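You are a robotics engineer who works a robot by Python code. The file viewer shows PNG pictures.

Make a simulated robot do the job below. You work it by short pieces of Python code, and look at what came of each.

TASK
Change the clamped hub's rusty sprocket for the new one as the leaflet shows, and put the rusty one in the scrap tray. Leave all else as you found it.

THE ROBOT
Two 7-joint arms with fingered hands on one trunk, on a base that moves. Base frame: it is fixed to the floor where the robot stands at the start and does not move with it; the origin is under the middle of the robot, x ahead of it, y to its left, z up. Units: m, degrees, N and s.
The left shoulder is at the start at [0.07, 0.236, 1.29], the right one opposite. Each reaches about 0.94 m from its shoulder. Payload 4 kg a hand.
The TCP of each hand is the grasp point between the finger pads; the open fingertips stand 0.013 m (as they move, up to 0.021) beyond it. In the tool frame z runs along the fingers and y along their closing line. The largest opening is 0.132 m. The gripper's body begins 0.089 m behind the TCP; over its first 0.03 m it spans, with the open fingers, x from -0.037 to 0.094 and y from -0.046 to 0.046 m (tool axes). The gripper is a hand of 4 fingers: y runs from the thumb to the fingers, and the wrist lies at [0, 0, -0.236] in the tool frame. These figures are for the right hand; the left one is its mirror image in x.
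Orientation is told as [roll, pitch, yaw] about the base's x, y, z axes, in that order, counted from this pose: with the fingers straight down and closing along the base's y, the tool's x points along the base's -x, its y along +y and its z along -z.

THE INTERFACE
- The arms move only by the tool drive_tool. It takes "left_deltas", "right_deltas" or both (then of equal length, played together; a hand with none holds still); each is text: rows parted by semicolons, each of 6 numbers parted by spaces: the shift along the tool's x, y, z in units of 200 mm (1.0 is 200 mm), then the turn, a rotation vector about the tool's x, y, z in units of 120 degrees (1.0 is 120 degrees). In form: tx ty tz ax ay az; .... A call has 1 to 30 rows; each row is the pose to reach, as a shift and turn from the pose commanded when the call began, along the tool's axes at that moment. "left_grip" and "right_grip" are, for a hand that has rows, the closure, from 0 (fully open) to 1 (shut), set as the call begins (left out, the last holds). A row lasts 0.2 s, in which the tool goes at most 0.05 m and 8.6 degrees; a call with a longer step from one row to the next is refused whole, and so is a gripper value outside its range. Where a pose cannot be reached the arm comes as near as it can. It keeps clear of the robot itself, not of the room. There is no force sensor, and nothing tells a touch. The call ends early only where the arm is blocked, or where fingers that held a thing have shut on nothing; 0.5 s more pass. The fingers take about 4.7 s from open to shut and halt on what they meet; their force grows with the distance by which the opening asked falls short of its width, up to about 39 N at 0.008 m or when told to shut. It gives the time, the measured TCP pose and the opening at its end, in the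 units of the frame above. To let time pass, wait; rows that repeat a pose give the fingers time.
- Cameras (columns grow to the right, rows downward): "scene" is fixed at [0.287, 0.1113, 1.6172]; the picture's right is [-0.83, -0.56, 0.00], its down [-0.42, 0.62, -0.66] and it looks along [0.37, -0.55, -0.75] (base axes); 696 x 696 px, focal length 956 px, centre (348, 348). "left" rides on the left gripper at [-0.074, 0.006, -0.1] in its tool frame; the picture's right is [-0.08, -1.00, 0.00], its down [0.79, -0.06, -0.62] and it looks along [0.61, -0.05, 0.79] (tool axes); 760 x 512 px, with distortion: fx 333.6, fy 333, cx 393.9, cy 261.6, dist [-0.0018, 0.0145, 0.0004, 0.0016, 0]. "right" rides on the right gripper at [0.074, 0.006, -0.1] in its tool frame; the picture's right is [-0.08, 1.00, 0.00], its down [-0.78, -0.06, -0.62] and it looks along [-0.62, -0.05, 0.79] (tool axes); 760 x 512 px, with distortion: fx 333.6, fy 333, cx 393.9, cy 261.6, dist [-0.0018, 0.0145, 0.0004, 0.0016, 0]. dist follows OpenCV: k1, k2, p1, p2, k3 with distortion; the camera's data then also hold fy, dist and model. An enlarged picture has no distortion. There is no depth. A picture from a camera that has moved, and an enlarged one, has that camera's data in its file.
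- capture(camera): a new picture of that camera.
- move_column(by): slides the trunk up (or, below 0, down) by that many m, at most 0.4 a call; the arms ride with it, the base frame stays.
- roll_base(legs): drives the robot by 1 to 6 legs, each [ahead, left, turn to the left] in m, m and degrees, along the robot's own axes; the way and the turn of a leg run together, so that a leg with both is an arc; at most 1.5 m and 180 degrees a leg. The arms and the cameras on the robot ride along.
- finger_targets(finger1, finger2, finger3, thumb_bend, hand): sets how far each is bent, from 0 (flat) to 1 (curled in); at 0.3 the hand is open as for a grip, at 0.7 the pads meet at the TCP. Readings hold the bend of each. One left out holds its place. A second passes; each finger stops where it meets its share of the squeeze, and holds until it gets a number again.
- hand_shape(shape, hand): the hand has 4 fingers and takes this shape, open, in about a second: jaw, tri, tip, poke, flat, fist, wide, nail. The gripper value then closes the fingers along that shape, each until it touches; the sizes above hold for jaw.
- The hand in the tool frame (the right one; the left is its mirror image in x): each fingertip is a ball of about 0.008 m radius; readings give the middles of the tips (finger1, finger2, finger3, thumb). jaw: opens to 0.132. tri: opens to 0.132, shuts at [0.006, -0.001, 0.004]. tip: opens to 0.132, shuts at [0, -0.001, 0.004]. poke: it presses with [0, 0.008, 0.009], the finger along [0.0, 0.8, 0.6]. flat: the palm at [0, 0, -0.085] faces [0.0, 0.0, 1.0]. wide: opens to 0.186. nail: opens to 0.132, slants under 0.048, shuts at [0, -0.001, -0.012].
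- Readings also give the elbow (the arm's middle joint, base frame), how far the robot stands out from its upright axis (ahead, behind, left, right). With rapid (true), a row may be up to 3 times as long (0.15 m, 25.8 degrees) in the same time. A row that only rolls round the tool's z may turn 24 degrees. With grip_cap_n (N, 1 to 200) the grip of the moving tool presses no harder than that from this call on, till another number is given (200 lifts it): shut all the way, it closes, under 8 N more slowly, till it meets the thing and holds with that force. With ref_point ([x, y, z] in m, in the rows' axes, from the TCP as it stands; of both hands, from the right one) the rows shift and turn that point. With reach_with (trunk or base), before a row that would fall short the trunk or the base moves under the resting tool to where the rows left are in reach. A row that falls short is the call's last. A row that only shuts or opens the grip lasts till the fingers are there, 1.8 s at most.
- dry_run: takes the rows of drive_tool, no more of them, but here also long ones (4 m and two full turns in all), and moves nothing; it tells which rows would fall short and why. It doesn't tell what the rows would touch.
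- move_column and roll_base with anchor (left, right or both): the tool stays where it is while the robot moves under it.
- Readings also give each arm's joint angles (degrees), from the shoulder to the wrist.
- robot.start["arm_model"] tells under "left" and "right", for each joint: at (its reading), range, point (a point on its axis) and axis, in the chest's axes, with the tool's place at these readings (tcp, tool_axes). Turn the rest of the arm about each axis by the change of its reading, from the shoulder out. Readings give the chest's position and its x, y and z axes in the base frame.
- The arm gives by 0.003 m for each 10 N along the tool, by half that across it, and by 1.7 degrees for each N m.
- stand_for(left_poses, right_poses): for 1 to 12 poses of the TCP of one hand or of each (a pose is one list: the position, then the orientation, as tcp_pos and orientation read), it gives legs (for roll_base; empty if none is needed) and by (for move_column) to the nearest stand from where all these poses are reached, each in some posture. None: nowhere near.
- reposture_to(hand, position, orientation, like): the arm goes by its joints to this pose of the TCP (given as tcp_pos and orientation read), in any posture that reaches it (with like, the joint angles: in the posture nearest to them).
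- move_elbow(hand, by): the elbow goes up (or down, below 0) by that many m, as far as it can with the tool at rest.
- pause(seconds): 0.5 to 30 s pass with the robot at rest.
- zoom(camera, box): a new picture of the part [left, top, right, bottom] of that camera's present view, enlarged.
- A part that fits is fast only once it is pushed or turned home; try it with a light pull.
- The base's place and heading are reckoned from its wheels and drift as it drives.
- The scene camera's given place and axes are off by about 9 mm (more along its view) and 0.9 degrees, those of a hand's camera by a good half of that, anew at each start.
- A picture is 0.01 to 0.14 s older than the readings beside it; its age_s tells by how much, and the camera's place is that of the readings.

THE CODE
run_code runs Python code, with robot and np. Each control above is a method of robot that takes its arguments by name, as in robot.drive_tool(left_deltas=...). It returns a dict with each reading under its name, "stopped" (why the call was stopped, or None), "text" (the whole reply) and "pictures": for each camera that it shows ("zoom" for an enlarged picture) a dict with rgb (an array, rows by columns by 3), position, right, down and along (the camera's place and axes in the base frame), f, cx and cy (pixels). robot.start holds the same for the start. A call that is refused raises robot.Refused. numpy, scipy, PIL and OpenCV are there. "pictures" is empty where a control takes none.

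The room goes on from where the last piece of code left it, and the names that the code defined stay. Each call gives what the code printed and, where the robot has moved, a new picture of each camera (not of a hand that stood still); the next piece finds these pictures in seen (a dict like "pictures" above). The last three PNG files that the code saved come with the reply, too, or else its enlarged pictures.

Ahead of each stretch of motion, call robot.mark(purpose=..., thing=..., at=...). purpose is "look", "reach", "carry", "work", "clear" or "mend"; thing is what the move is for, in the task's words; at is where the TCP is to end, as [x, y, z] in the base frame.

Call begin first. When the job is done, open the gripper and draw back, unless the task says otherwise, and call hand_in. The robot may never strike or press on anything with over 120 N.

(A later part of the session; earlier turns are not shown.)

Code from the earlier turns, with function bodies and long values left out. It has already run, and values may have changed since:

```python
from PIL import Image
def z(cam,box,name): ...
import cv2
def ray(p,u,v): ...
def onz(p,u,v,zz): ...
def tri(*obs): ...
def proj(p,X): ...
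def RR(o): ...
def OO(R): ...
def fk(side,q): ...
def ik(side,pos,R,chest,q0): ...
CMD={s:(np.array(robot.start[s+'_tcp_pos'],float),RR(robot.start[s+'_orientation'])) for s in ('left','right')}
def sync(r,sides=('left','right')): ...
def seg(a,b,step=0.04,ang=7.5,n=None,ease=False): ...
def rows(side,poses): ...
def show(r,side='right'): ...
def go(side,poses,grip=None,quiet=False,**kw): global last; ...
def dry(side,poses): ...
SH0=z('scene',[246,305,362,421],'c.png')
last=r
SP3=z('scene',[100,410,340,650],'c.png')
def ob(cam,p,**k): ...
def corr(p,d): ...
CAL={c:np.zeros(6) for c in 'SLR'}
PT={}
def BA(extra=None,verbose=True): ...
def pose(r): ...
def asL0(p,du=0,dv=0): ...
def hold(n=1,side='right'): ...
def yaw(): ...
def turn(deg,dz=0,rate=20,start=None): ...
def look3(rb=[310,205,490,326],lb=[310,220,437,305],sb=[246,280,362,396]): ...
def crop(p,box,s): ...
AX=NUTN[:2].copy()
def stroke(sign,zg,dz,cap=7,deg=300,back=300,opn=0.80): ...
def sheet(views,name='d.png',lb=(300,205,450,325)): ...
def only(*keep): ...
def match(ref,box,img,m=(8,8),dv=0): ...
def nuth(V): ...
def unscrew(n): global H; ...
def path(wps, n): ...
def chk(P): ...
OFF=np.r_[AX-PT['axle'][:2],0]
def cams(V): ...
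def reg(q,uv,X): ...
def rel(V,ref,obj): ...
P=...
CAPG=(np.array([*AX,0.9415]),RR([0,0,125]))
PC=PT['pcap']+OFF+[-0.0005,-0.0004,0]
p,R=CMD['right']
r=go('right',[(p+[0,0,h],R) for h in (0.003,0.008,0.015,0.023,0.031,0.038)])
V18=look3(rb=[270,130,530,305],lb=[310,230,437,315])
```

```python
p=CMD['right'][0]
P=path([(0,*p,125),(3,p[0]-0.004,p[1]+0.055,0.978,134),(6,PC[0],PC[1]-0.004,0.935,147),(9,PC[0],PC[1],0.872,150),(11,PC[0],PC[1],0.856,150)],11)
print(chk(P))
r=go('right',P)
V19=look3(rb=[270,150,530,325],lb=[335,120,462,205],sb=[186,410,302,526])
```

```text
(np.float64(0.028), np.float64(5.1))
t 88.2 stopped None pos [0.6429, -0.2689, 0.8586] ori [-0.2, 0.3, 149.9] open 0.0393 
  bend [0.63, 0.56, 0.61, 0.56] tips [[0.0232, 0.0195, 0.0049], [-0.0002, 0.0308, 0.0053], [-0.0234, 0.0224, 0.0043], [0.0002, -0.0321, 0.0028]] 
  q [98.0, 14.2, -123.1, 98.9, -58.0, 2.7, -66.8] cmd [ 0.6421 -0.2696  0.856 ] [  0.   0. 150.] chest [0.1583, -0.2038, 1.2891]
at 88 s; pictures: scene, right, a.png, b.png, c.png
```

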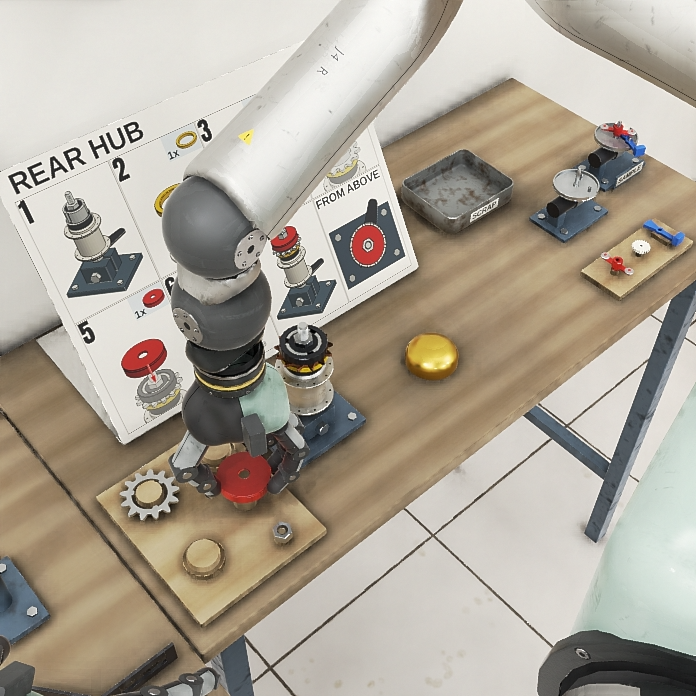

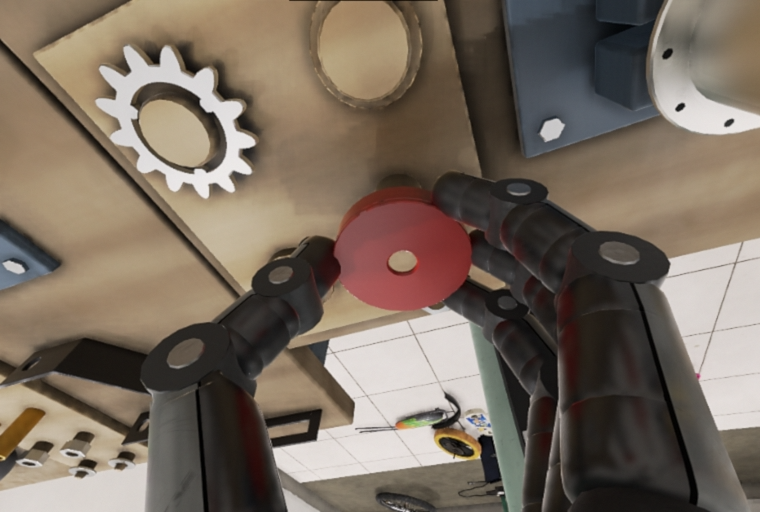

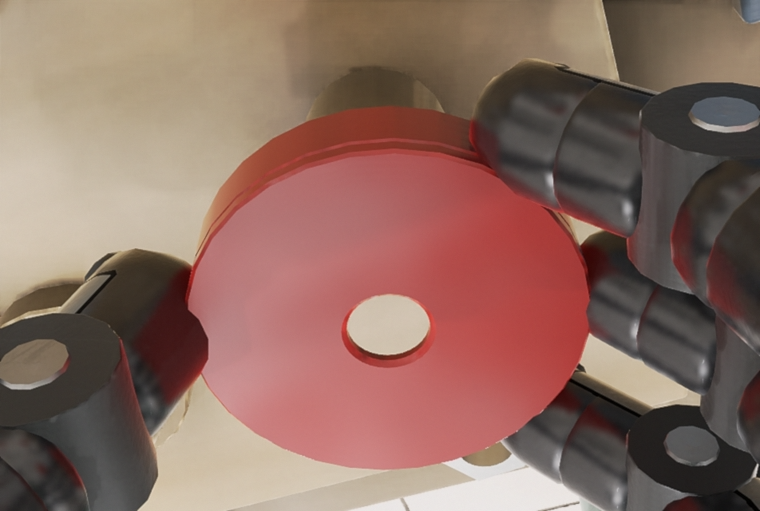

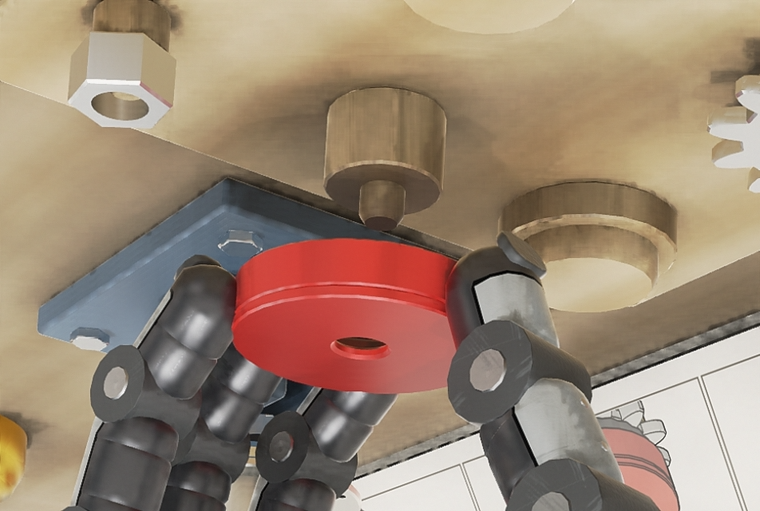

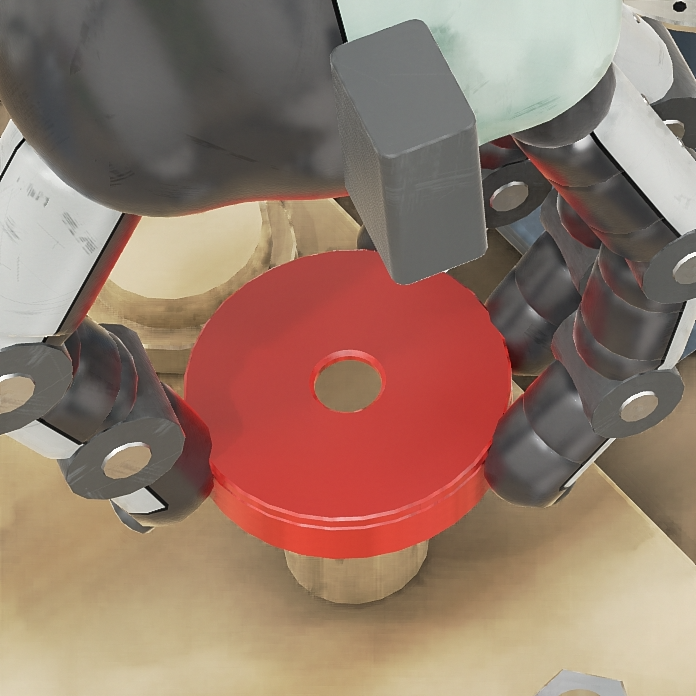

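```python
def xfer(pa,uv,pb):
    o,d=ray(pa,*uv);return proj(pb,o+d)
C=cams(V19)
uvS=xfer(SP3,(418,225),V19[2]);print(uvS)
d=rel(V19,[None,(381,223),uvS],[None,(360.5,348),(349.5,380.5)])
RW19=seen['right'];q=corr(RW19,CAL['R'])
es=[]
for n,uv in dict(bFL=(552,129),pA=(362,48),pnew=(174,134)).items():
    e=PT[n]-onz(q,*uv,PT[n][2]);print(n,e*1000);es.append(e)
print(tri((C[0],389,330),(C[1],360.5,348),(C[2],349.5,380.5)))
th=np.linspace(0,2*np.pi,721)
def circ(c,rad,th=th): return np.array(c)+rad*np.stack([np.cos(th),np.sin(th),0*th],-1)
def overlay(p,curves,name,s=2,pts=()):
    im=cv2.resize(np.ascontiguousarray(p['rgb']),None,fx=s,fy=s,interpolation=cv2.INTER_CUBIC)
    for X in curves:
        uv=(proj(p,X)+0.5)*s-0.5
        for a in uv[::max(1,len(uv)//120)]: cv2.circle(im,(int(round(a[0])),int(round(a[1]))),1,(0,255,0),-1)
    if name: Image.fromarray(im).save(name)
    return im
def zat(q,uv,c):
    o,d=ray(q,*uv);t=((c-o)[:2]@d[:2])/(d[:2]@d[:2]);return o+t*d
print('ped top',zat(C[1],(383.5,189),PT['pcap']),'base',zat(C[1],(387,120),PT['pcap']),'rad',59.5/1995*np.linalg.norm(PT['pcap']-C[1]['position']))
uv=proj(C[0],circ([*PT['pcap'][:2],0.8085],0.0115));print(uv[uv[:,1].argmin()],uv[:,0].min(),uv[:,0].max())
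SPR19=z('right',[50,35,300,203],'a.png');r19=last
HUB19=z('scene',[246,290,362,406],'b.png')
```

```text
[348.6031 465.3499]
ref [ 0.6431 -0.2683  0.8322] [0.0003 0.0003] obj [ 0.6404 -0.2684  0.8589] [0. 0.] ref-obj mm [  2.67   0.15 -26.75]
bFL [1.5994 0.0254 0.    ]
pA [0.1919 0.0522 0.    ]
pnew [ 0.9137 -0.319   0.    ]
(array([ 0.6405, -0.2688,  0.8587]), [0.00025710198871617407, 0.0003353689089263286, 0.0002923514474911909])
ped top [ 0.6437 -0.2688  0.8248] base [ 0.6436 -0.2688  0.81  ] rad 0.012578359475945424
[376.0923  64.6036] 306.59567959347635 444.90756247844905
at 88 s; pictures: a.png, b.png
```

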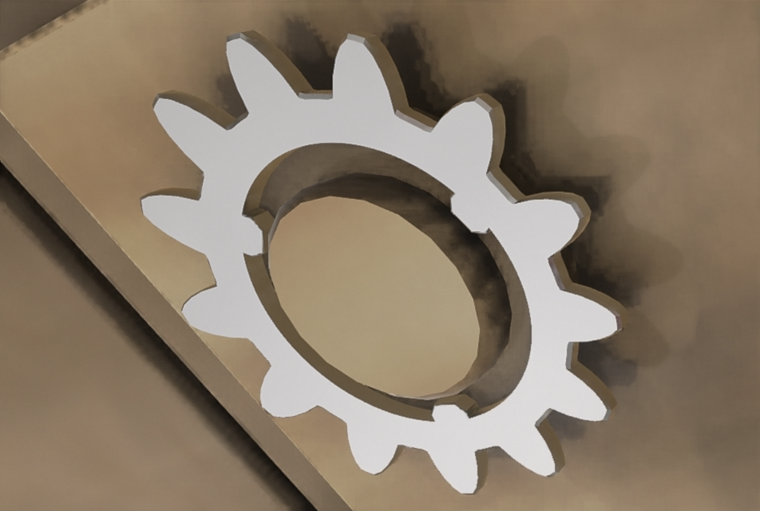

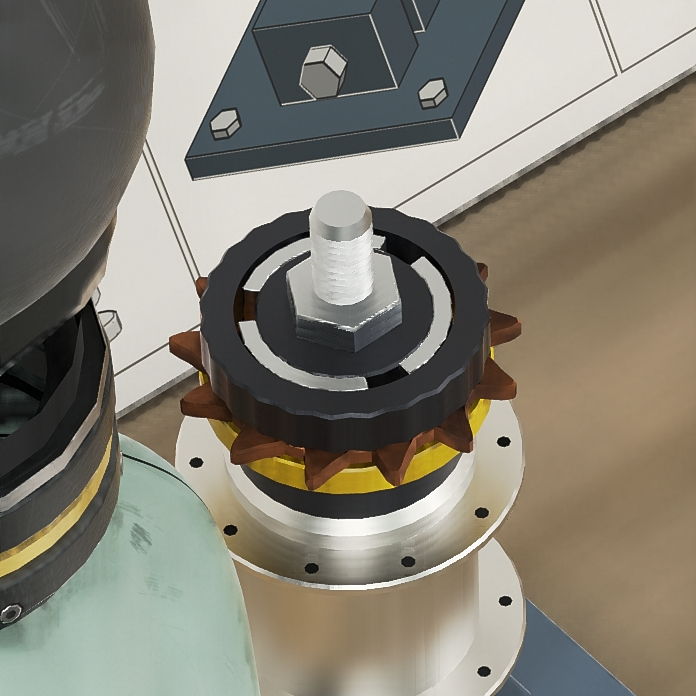

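```python
p,R=CMD['right']
pt=p+[0.0025,0.0001,0]
CPEG=(pt-[0,0,0.031],R)
r=go('right',[(pt-[0,0,h],R) for h in (0.006,0.014,0.021,0.026,0.029,0.031)])
V20=look3(rb=[270,150,530,325],lb=[335,120,462,205],sb=[186,430,302,546])
```

```text
t 89.6 stopped None pos [0.6451, -0.2689, 0.8262] ori [-0.2, 0.3, 150.0] open 0.0393 
  bend [0.63, 0.56, 0.61, 0.56] tips [[0.0232, 0.0195, 0.0049], [-0.0002, 0.0308, 0.0053], [-0.0234, 0.0224, 0.0043], [0.0002, -0.0321, 0.0028]] 
  q [94.4, 12.9, -124.6, 95.2, -56.0, 1.0, -68.7] cmd [ 0.6446 -0.2695  0.825 ] [  0.   0. 150.] chest [0.1582, -0.204, 1.2891]
at 90 s; pictures: scene, right, a.png, b.png, c.png
```

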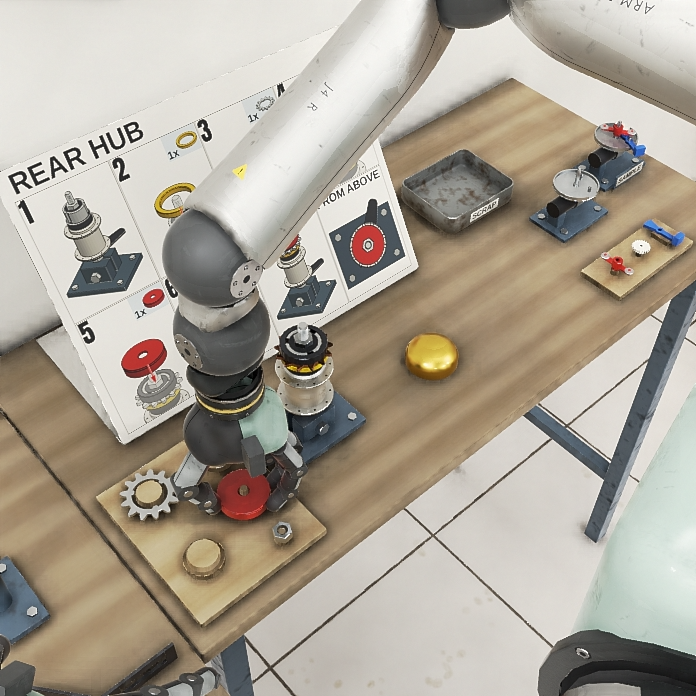

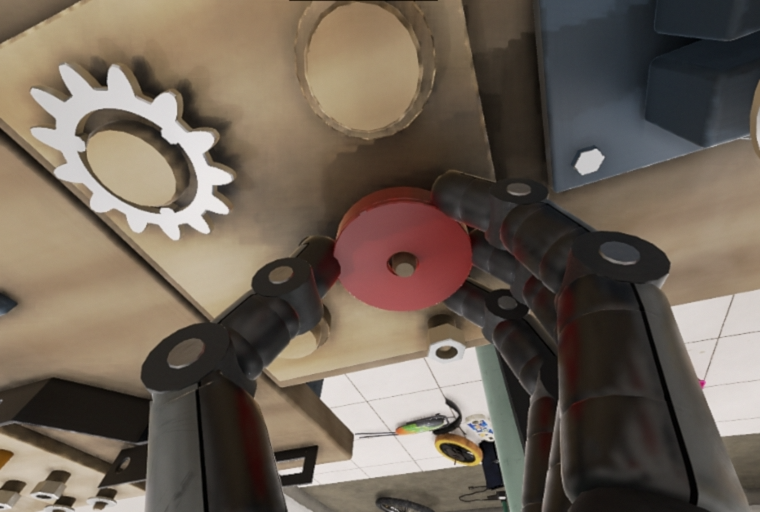

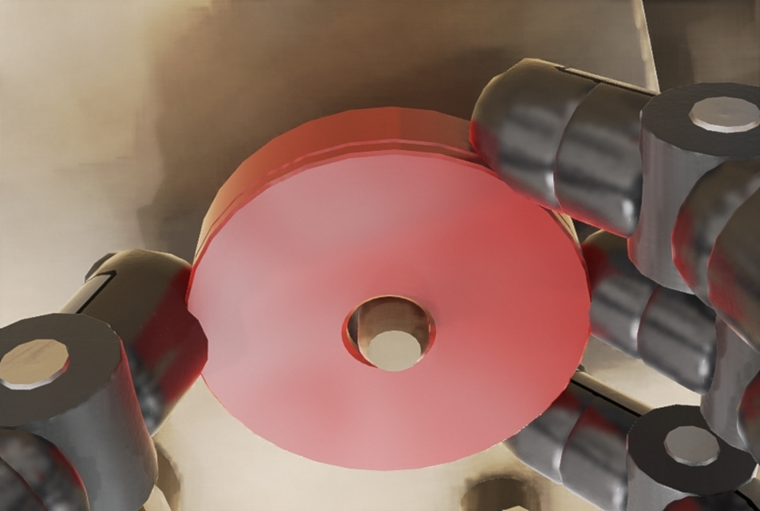

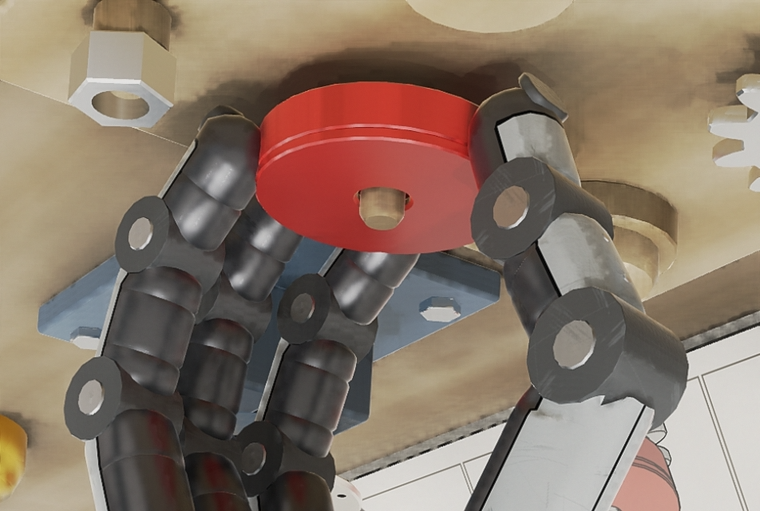

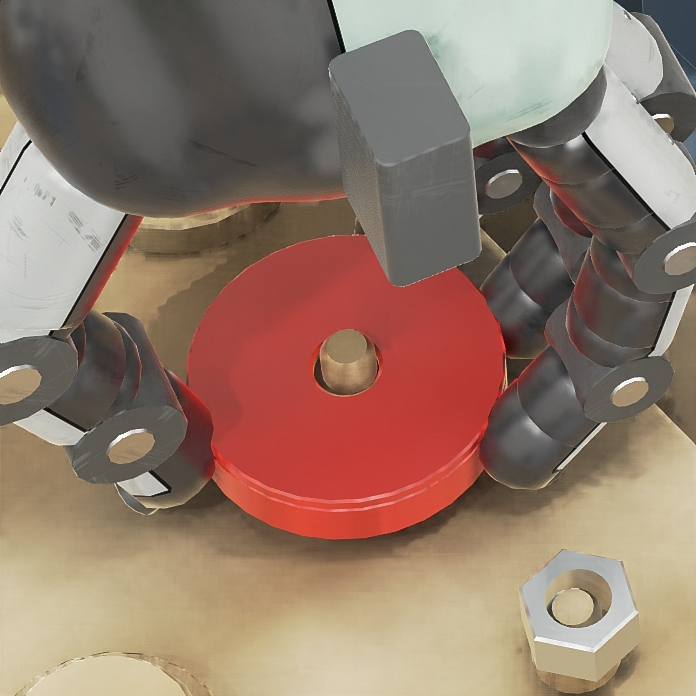

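```python
q=corr(HUB19,CAL['S']);c=PT['axle'];q=reg(q,xfer(SH0,(341,119),HUB19),c)
C18=cams(V18)
print('ring top',zat(C18[1],(378,139.5),c),'axle',zat(C18[1],(372,236),c),'locknut top',zat(C18[1],(377,162),c))
def polar(X,c): 
    X=np.array(X);return np.degrees(np.arctan2(X[:,1]-c[1],X[:,0]-c[0])),np.hypot(X[:,0]-c[0],X[:,1]-c[1])*1000
T=[onz(q,u,v,0.9250) for u,v in [(169,338),(181,402),(232,454),(309,481),(397,475),(471,440),(515,384),(521,320),(485,265),(197,280)]]
a,rad=polar(T,c);print(a,a%(360/13),rad)
G=[onz(q,u,v,0.9325) for u,v in [(245,290),(239,321),(368,386),(410,373),(423,256),(384,239)]]
print(polar(G,c))
SPR20=z('right',[10,55,290,243],'a.png')
```

```text
ring top [ 0.6531 -0.3848  0.9336] axle [ 0.6532 -0.3848  0.9579] locknut top [ 0.6532 -0.3848  0.9393]
[  31.8858   59.7845   87.5265  114.5835  142.4815  170.1886 -162.0456 -134.1565 -106.8909    5.1753] [4.1935 4.3999 4.4496 3.8143 4.02   4.0348 4.1082 4.3051 3.8784 5.1753] [29.0532 29.1478 29.2862 29.3949 29.0184 28.8678 28.765  28.9403 28.5121 28.7752]
(array([ 16.9307,  39.597 , 139.6516, 165.3737, -99.0956, -74.7608]), array([17.2871, 17.2222, 15.8533, 16.514 , 17.8291, 17.6135]))
at 90 s; pictures: a.png
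```

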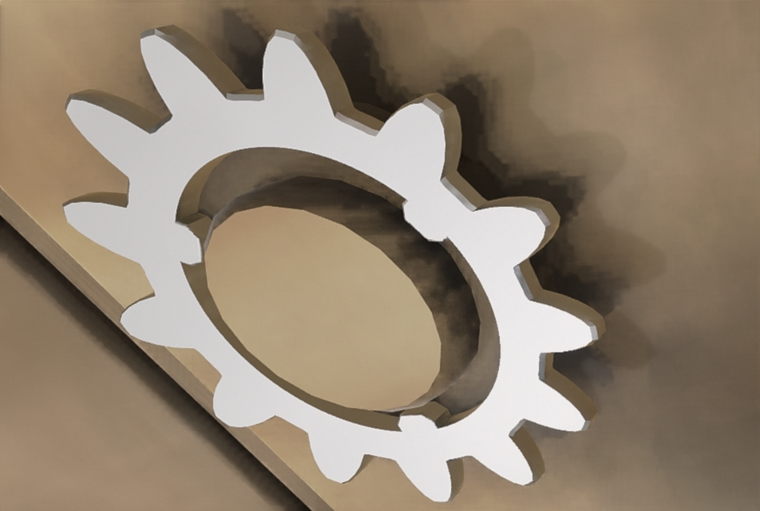

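```python
p,R=CMD['right']
robot.mark(purpose='clear',thing='red cap',at=[p[0],p[1],0.86])
r=go('right',hold(1),grip=0.51,quiet=True)
robot.mark(purpose='reach',thing='black ring',at=[*AX,0.9355])
P=path([(0,*p,150),(2,p[0],p[1],0.855,150),(6,p[0],p[1]-0.008,0.965,140),(9,p[0]+0.004,p[1]-0.07,0.985,127),(12,*AX,0.978,122),(15,*AX,0.946,122),(17,*AX,0.9357,122)],17)
print(chk(P))
r=go('right',P)
V21=look3(rb=[270,160,530,335],lb=[310,205,437,290],sb=[246,290,362,406])
```

```text
(np.float64(0.033), np.float64(5.0))
t 94.9 stopped None pos [0.6535, -0.385, 0.9358] ori [0.1, 0.1, 122.2] open 0.0656 
  bend [0.5, 0.5, 0.5, 0.5] tips [[0.0228, 0.0411, 0.0059], [0.0002, 0.0414, 0.0047], [-0.0222, 0.0405, 0.0042], [0.0005, -0.0425, 0.0024]] 
  q [106.6, 33.8, -120.3, 108.4, -66.0, 6.6, -49.9] cmd [ 0.6521 -0.3852  0.9357] [  0.   0. 122.] chest [0.1588, -0.2059, 1.2898]
at 95 s; pictures: scene, right, a.png, b.png, c.png
```

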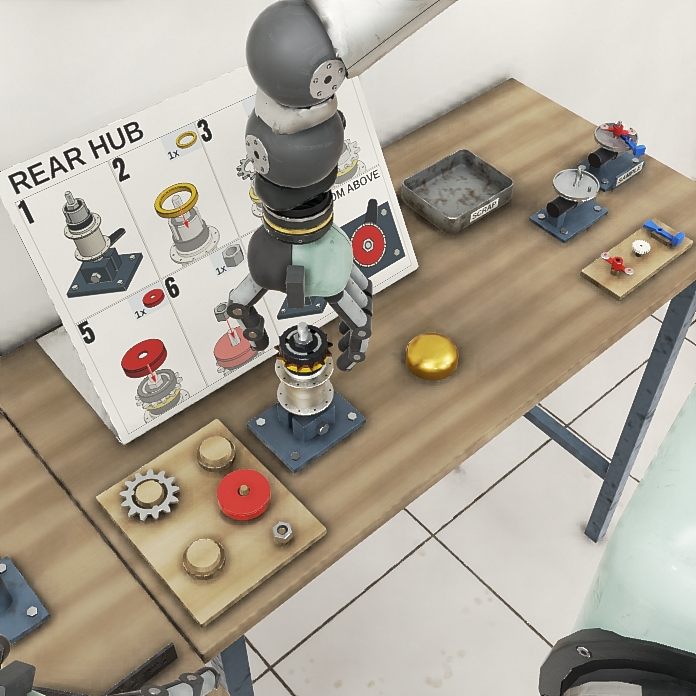

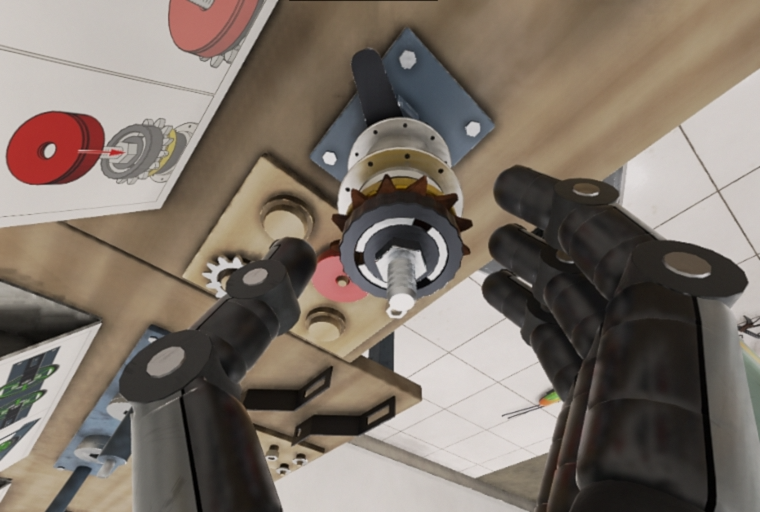

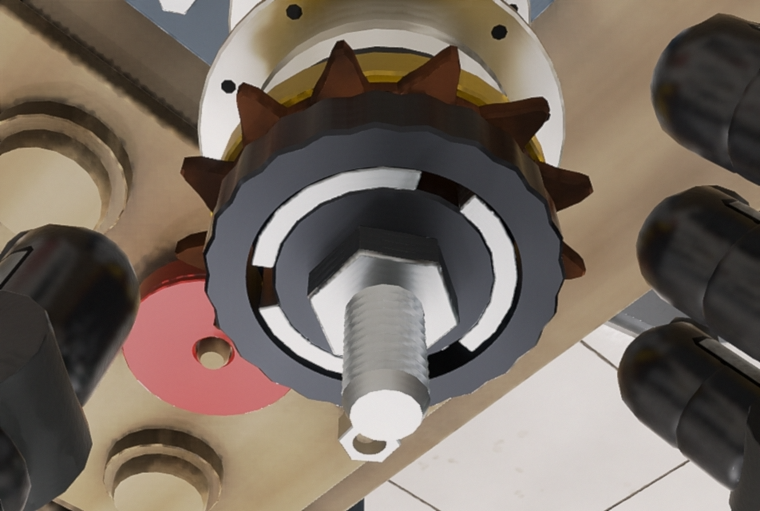

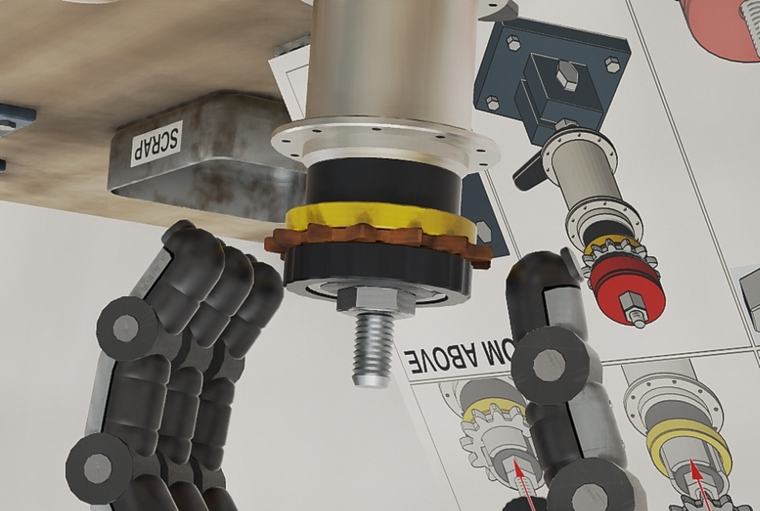

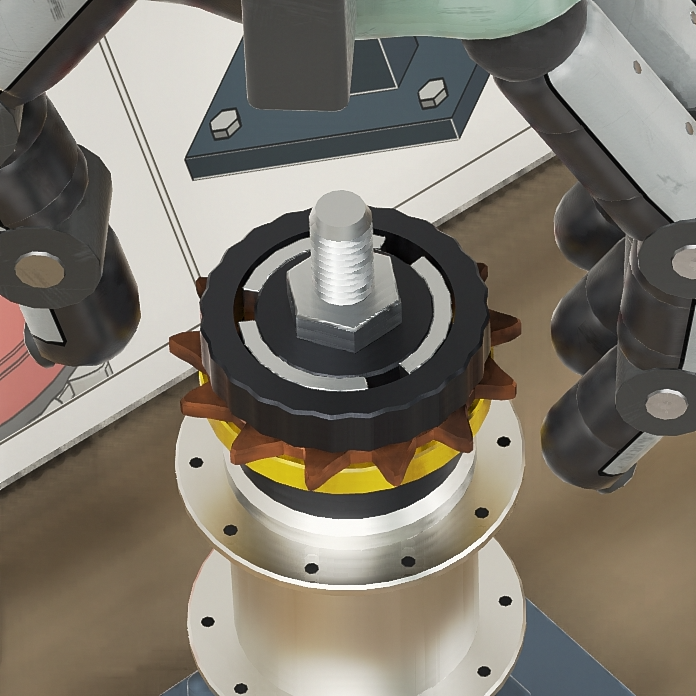

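```python
p,R=CMD['right']
RINGG=(p+[0,0,0.0014],R)
r=go('right',[RINGG]*3,grip=1.0,grip_cap_n=12)
V22=look3(rb=[270,160,530,335],lb=[310,205,437,290],sb=[246,290,362,406])
```

```text
t 96.0 stopped None pos [0.651, -0.3837, 0.937] ori [0.1, 0.1, 122.2] open 0.0442 
  bend [0.57, 0.56, 0.57, 0.56] tips [[0.023, 0.0306, 0.0048], [-0.0003, 0.0296, 0.0054], [-0.0235, 0.0293, 0.0054], [-0.0003, -0.0319, 0.0041]] 
  q [106.8, 33.8, -120.2, 108.4, -66.1, 6.7, -49.9] cmd [ 0.6521 -0.3852  0.9371] [  0.   0. 122.] chest [0.1586, -0.206, 1.2898]
at 96 s; pictures: scene, right, a.png, b.png, c.png
```

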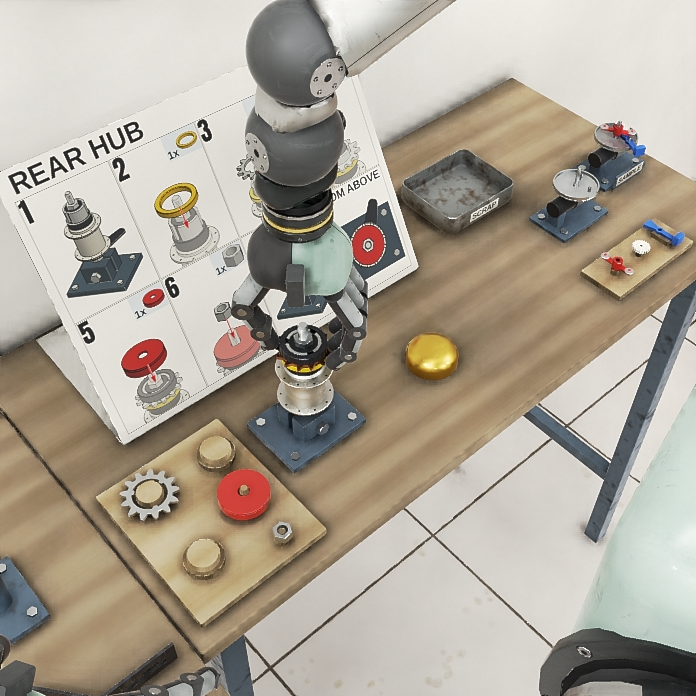

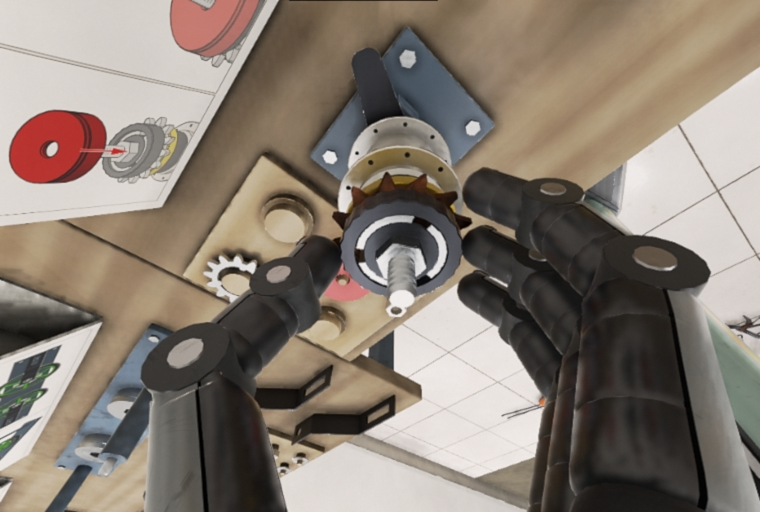

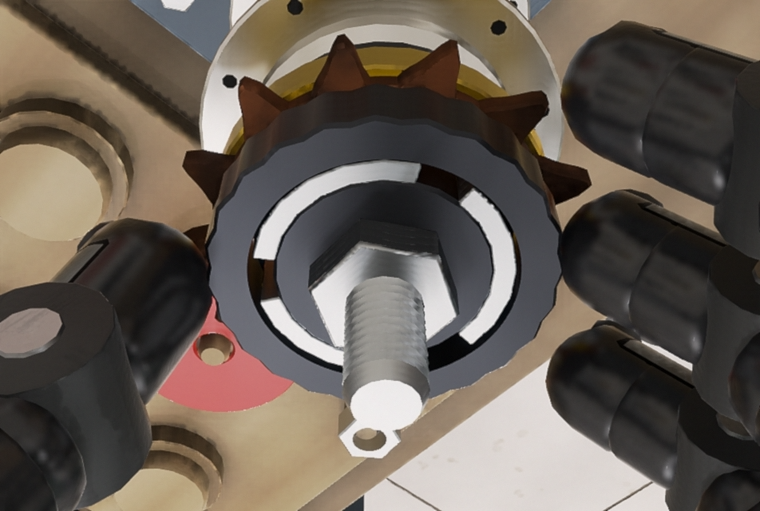

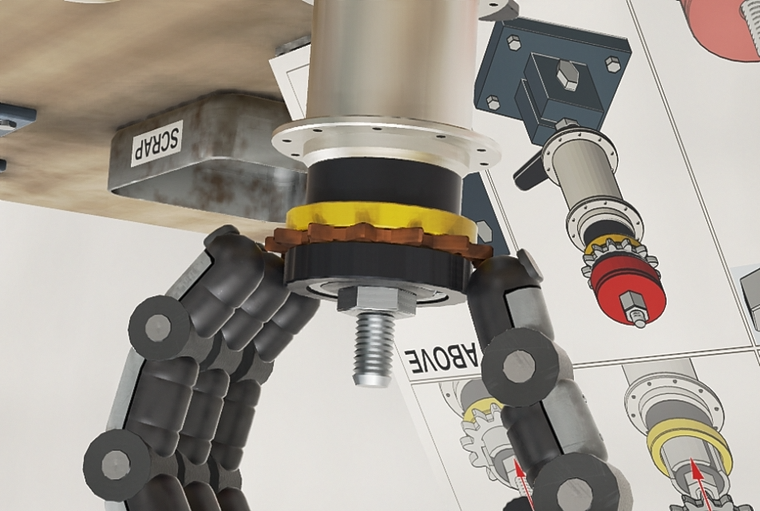

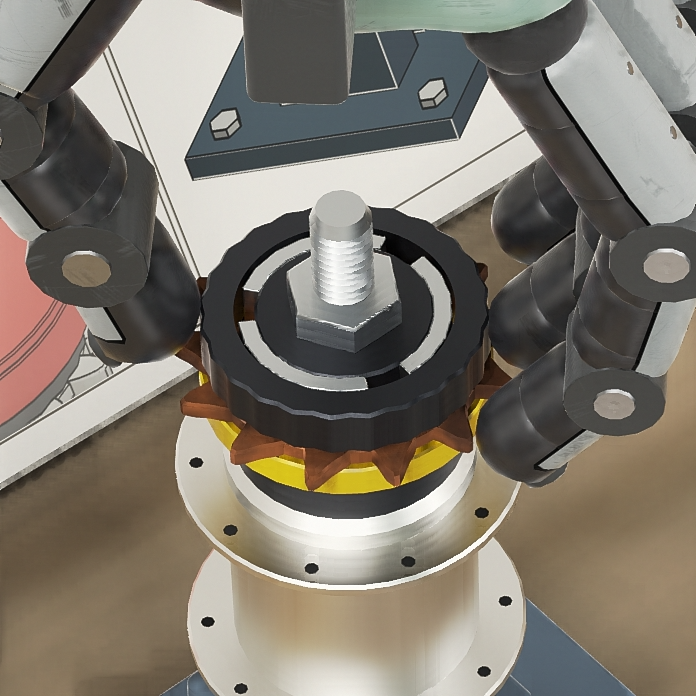

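```python
r=robot.pause(seconds=0.5);last=r;show(r)
V22=look3(rb=[270,160,530,335],lb=[310,205,437,290],sb=[246,290,362,406])
```

```text
t 96.5 stopped None pos [0.651, -0.3837, 0.9375] ori [0.2, 0.1, 122.2] open 0.0386 
  bend [0.61, 0.57, 0.61, 0.57] tips [[0.0229, 0.0232, 0.0057], [-0.0006, 0.0306, 0.0066], [-0.0225, 0.0219, 0.0046], [-0.0003, -0.0319, 0.0041]] 
  q [106.8, 33.7, -120.2, 108.3, -66.2, 6.9, -49.9] cmd [ 0.6521 -0.3852  0.9371] [  0.   0. 122.] chest [0.1585, -0.206, 1.2898]
at 96 s; pictures: scene, right, a.png, b.png, c.png
```

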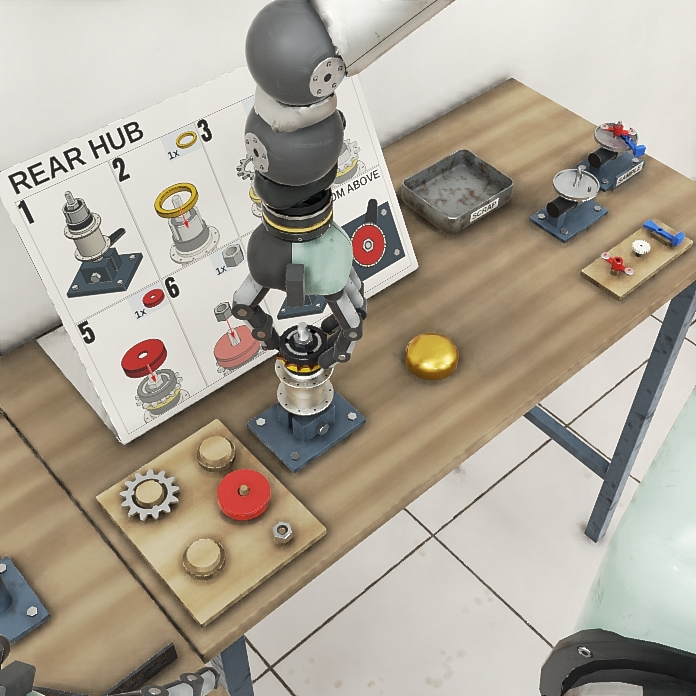

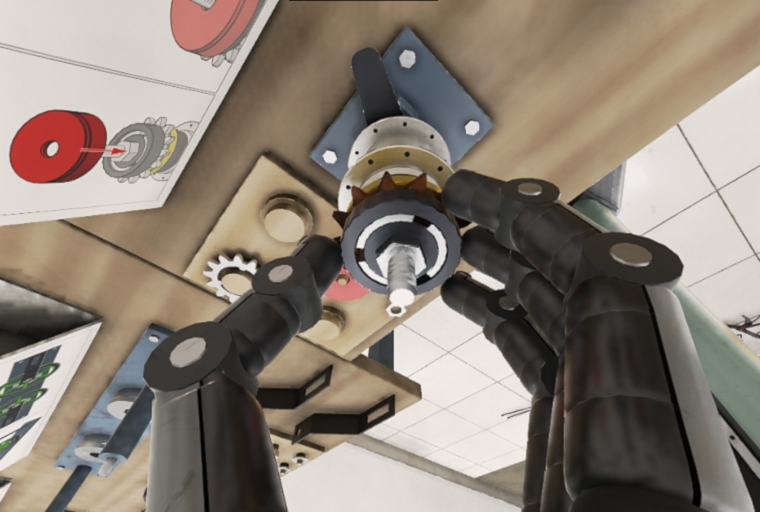

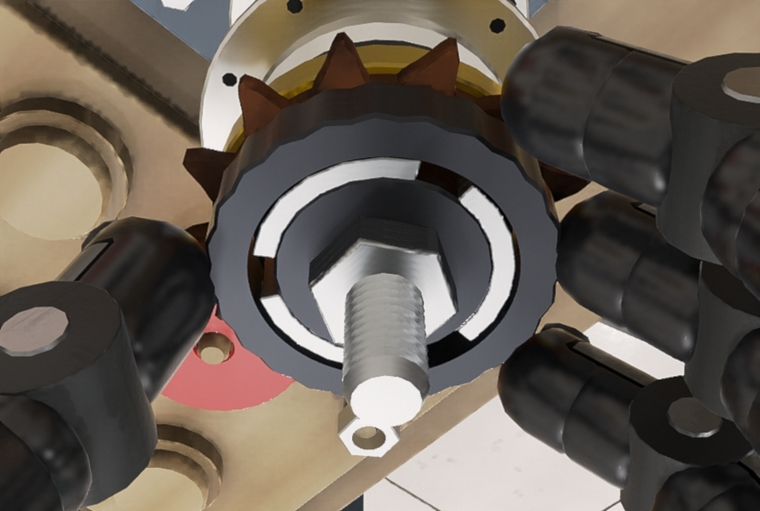

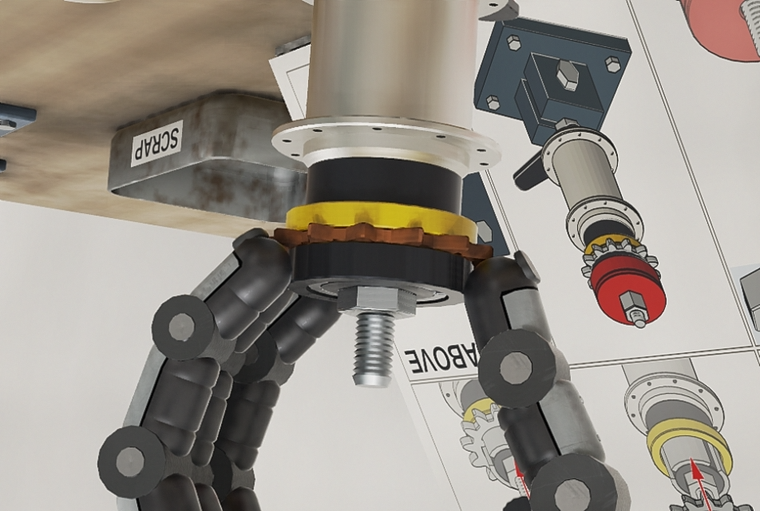

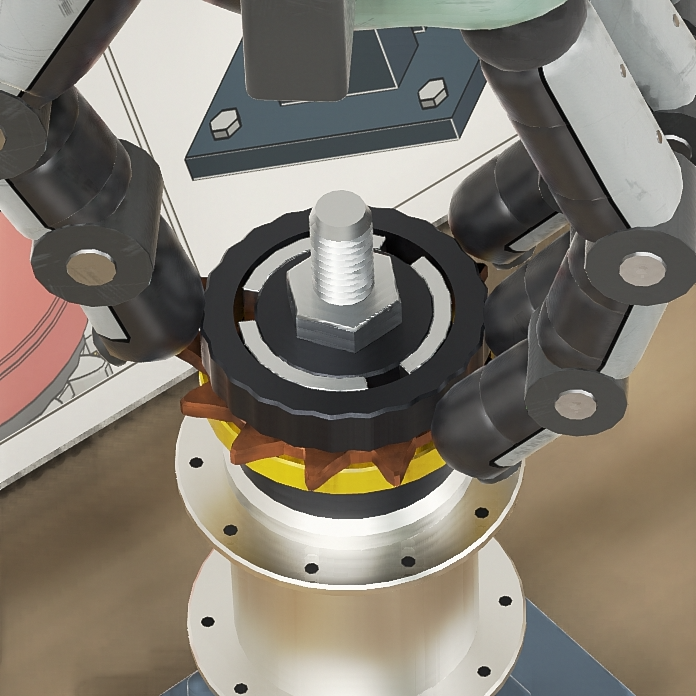

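```python
PB=PT['pB']+[0.001,-0.0006,0]
robot.mark(purpose='carry',thing='black ring',at=[PB[0],PB[1],0.828])
p,R=CMD['right']
r=go('right',[(p+[0,0,h],R) for h in (0.0015,0.003,0.005)])
V23=look3(rb=[270,160,530,335],lb=[310,205,437,290],sb=[246,290,362,406])
```

```text
t 97.3 stopped None pos [0.6522, -0.3847, 0.939] ori [0.2, 0.1, 122.2] open 0.0366 
  bend [0.61, 0.58, 0.61, 0.57] tips [[0.023, 0.0223, 0.0058], [-0.0002, 0.0276, 0.0048], [-0.0225, 0.0219, 0.0046], [-0.0004, -0.0306, 0.0036]] 
  q [106.9, 33.8, -120.1, 108.6, -66.4, 7.0, -49.8] cmd [ 0.6521 -0.3852  0.9421] [  0.   0. 122.] chest [0.1603, -0.2064, 1.2896]
at 97 s; pictures: scene, a.png, b.png, c.png
```

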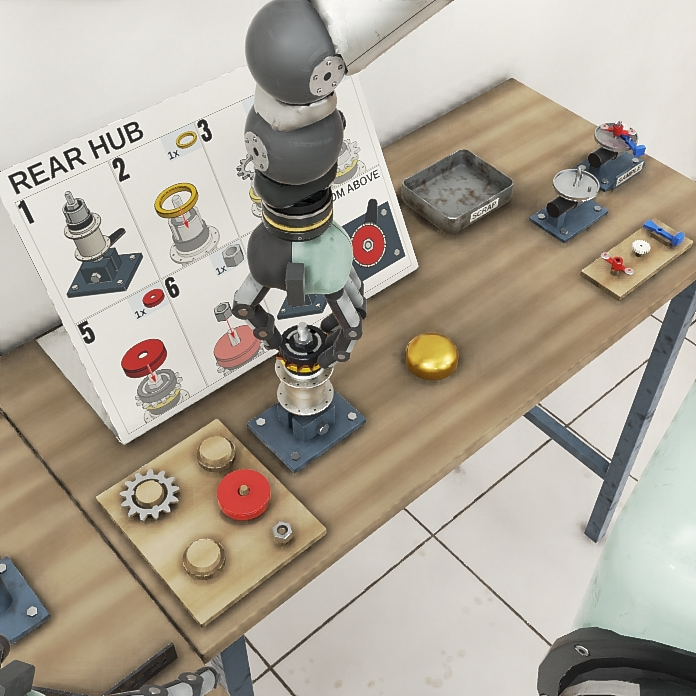

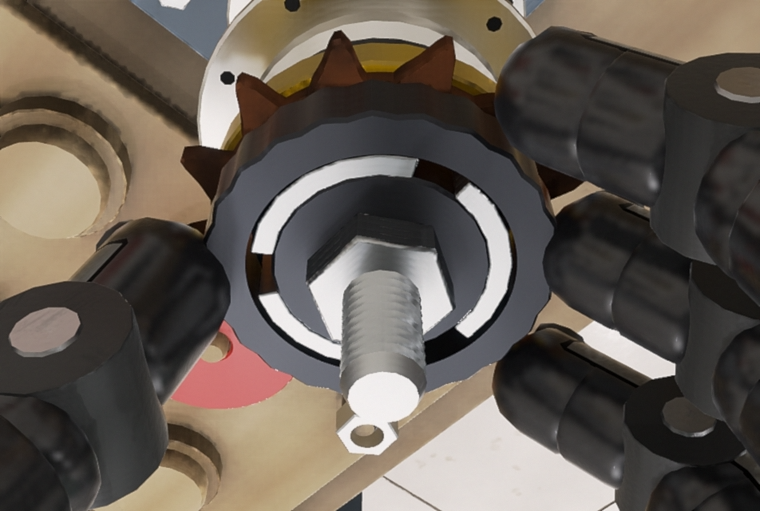

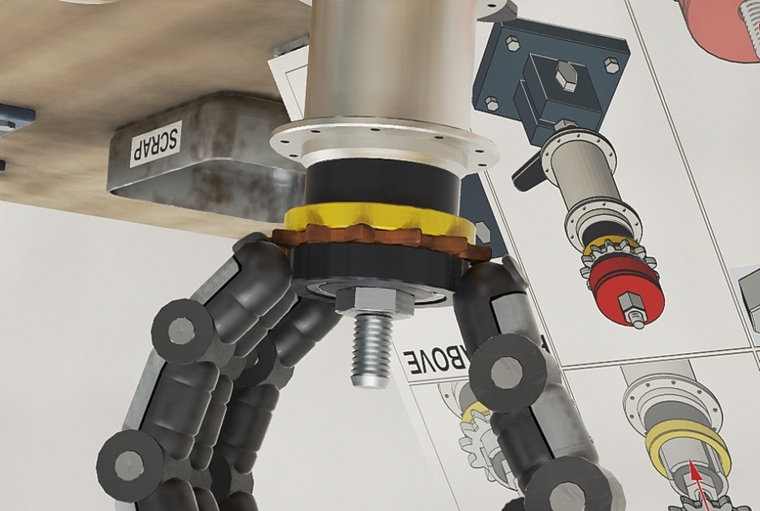

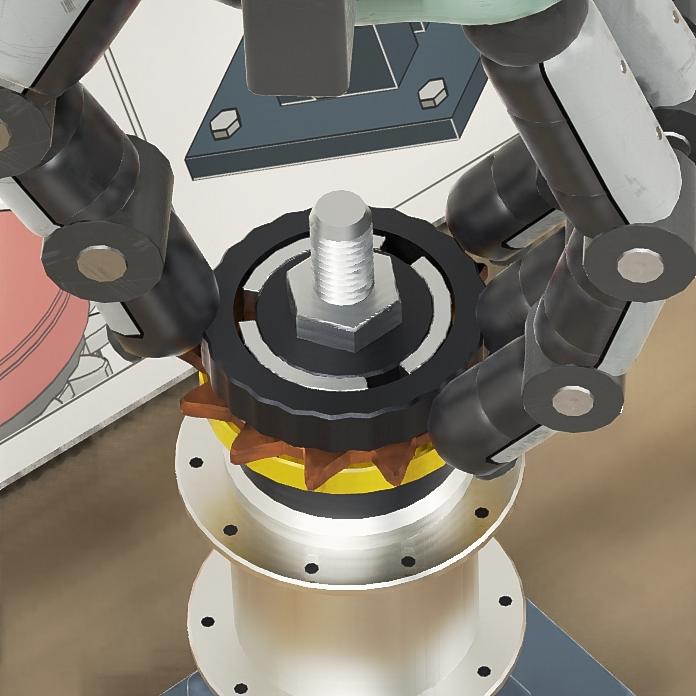

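```python
robot.mark(purpose='reach',thing='black ring',at=[*AX,0.924])
r=robot.hand_shape(shape='nail',hand='right');show(r)
P=turn(-197,rate=13.5)
P+=seg(P[-1],(np.array([*AX,0.938]),P[-1][1]),n=2)
r=go('right',P,grip=0.64,grip_cap_n=20)
V24=look3(rb=[270,160,530,335],lb=[310,205,437,290],sb=[246,290,362,406])
```

```text
t 98.2 stopped None pos [0.6534, -0.3863, 0.9425] ori [0.1, 0.0, 122.3] open 0.1309 
  bend [0.07, 0.32, 0.04, 0.32] tips [[0.0235, 0.098, -0.0085], [0.0008, 0.0712, 0.0065], [-0.0235, 0.0986, -0.0092], [0.0007, -0.0717, 0.0045]] 
  q [107.3, 33.9, -119.9, 108.6, -66.6, 7.2, -49.8] cmd [ 0.6521 -0.3852  0.9421] [  0.   0. 122.] chest [0.1573, -0.2051, 1.2898]
t 102.1 stopped None pos [0.6543, -0.3855, 0.9381] ori [-0.1, 0.1, -75.0] open 0.048 
  bend [0.02, 0.59, 0.04, 0.42] tips [[0.0225, 0.1021, -0.012], [-0.0004, 0.0323, -0.0105], [-0.0235, 0.0986, -0.0092], [-0.0007, -0.0325, -0.0121]] 
  q [100.4, 36.2, -111.1, 107.2, -73.3, 3.7, 144.9] cmd [ 0.6521 -0.3852  0.938 ] [  0.   0. -75.] chest [0.1573, -0.205, 1.2897]
at 102 s; pictures: scene, right, a.png, b.png, c.png
```

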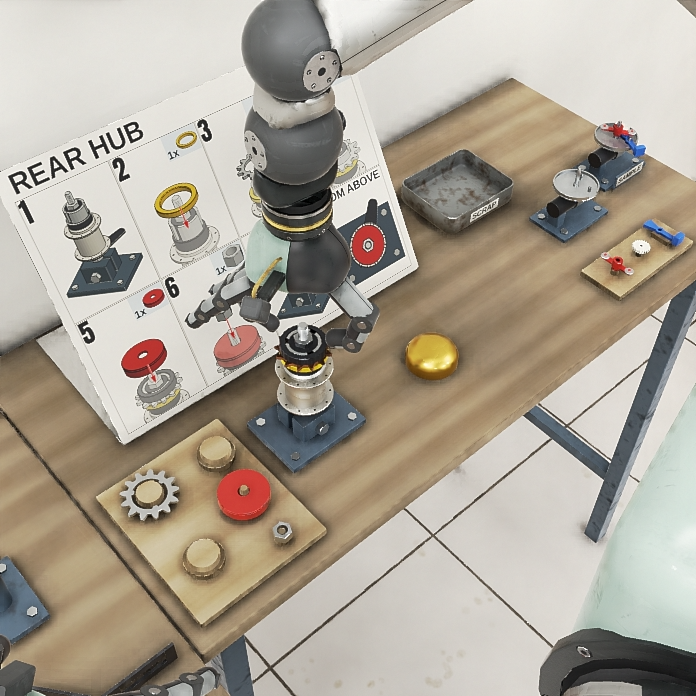

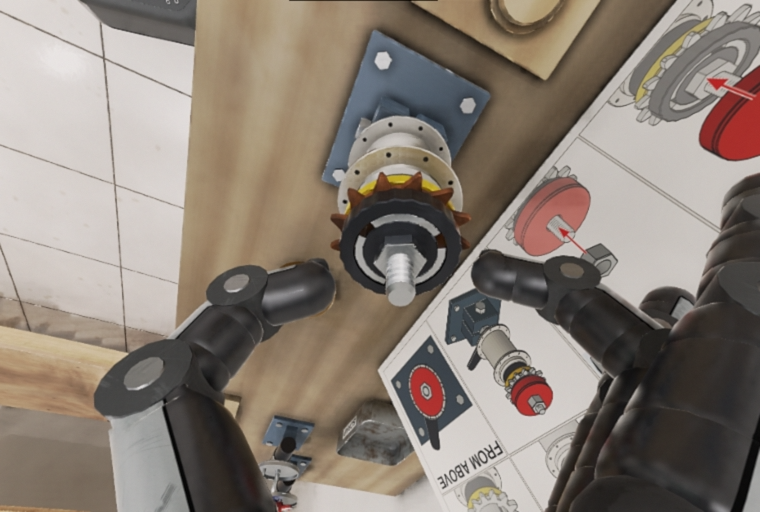

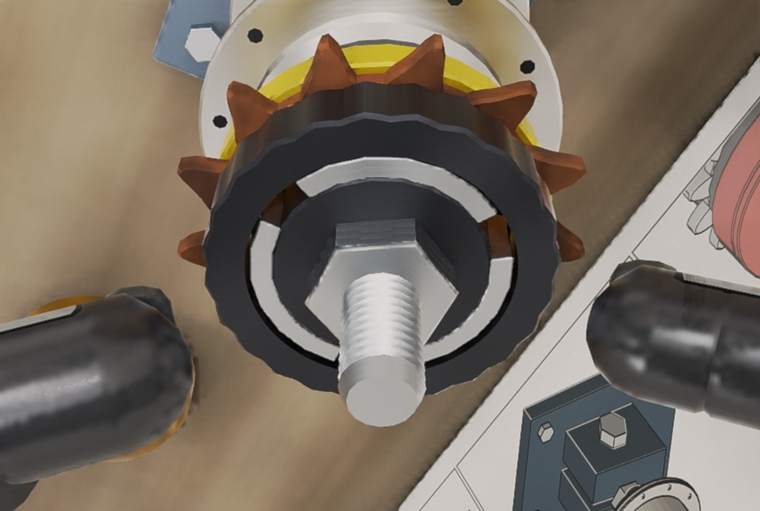

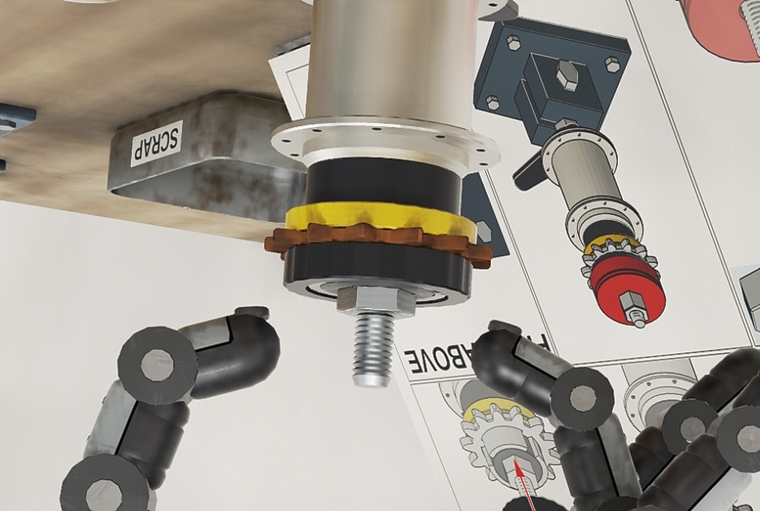

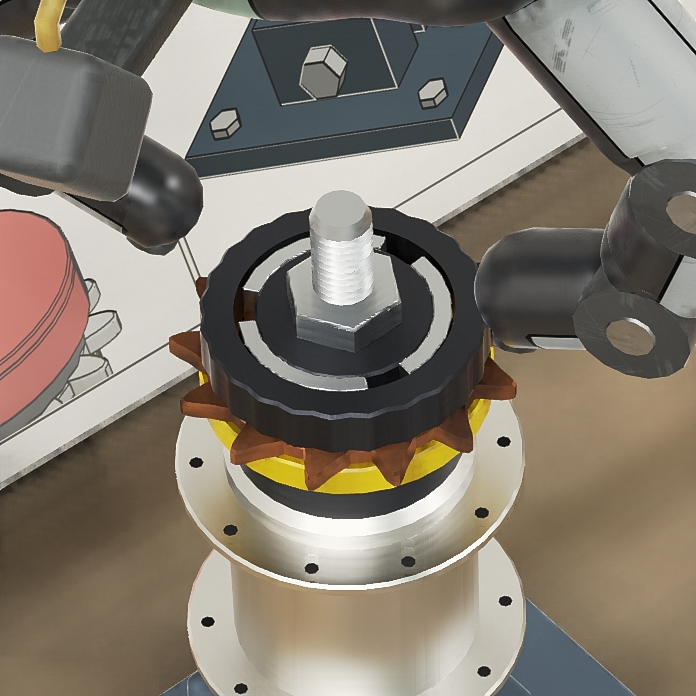

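```python
HB=dict(rb=[270,170,530,345],lb=[310,205,437,290],sb=[246,290,362,406])
R=CMD['right'][1]
r=go('right',seg(CMD['right'],(np.array([*AX,0.9238]),R),n=3,ease=True),quiet=True)
r=go('right',hold(1),grip=1.0,grip_cap_n=8)
V25=look3(**HB)
robot.mark(purpose='work',thing='black ring',at=[*AX,0.924])
r=go('right',turn(22,rate=6))
V26=look3(**HB)
def pair(views,name='d.png'):
    Image.fromarray(np.vstack([np.hstack([v[0]['rgb'][:460],crop(v[1],(200,150,560,380),2)]) for v in views if v is not None])).save(name)
pair([V25,V26]);only('c','d')
```

```text
t 104.5 stopped None pos [0.6531, -0.3842, 0.9232] ori [-0.2, 0.1, -75.0] open 0.0407 
  bend [0.12, 0.62, 0.14, 0.42] tips [[0.0228, 0.0922, -0.0038], [-0.0004, 0.0283, -0.0116], [-0.0231, 0.0909, -0.0023], [-0.0004, -0.0318, -0.0119]] 
  q [99.7, 35.5, -112.9, 106.5, -71.3, 2.8, 144.6] cmd [ 0.6521 -0.3852  0.9238] [  0.   0. -75.] chest [0.1575, -0.2049, 1.2896]
t 105.8 stopped None pos [0.653, -0.3842, 0.9233] ori [0.2, 0.2, -52.9] open 0.0406 
  bend [0.26, 0.62, 0.26, 0.42] tips [[0.0234, 0.0789, 0.0033], [-0.0004, 0.0283, -0.0116], [-0.0232, 0.0784, 0.0039], [-0.0004, -0.0318, -0.0119]] 
  q [100.6, 35.4, -114.2, 106.9, -70.1, 3.0, 123.1] cmd [ 0.6521 -0.3852  0.9238] [  0.   0. -53.] chest [0.1574, -0.2047, 1.2896]
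at 106 s; pictures: scene, right, c.png, d.png
```

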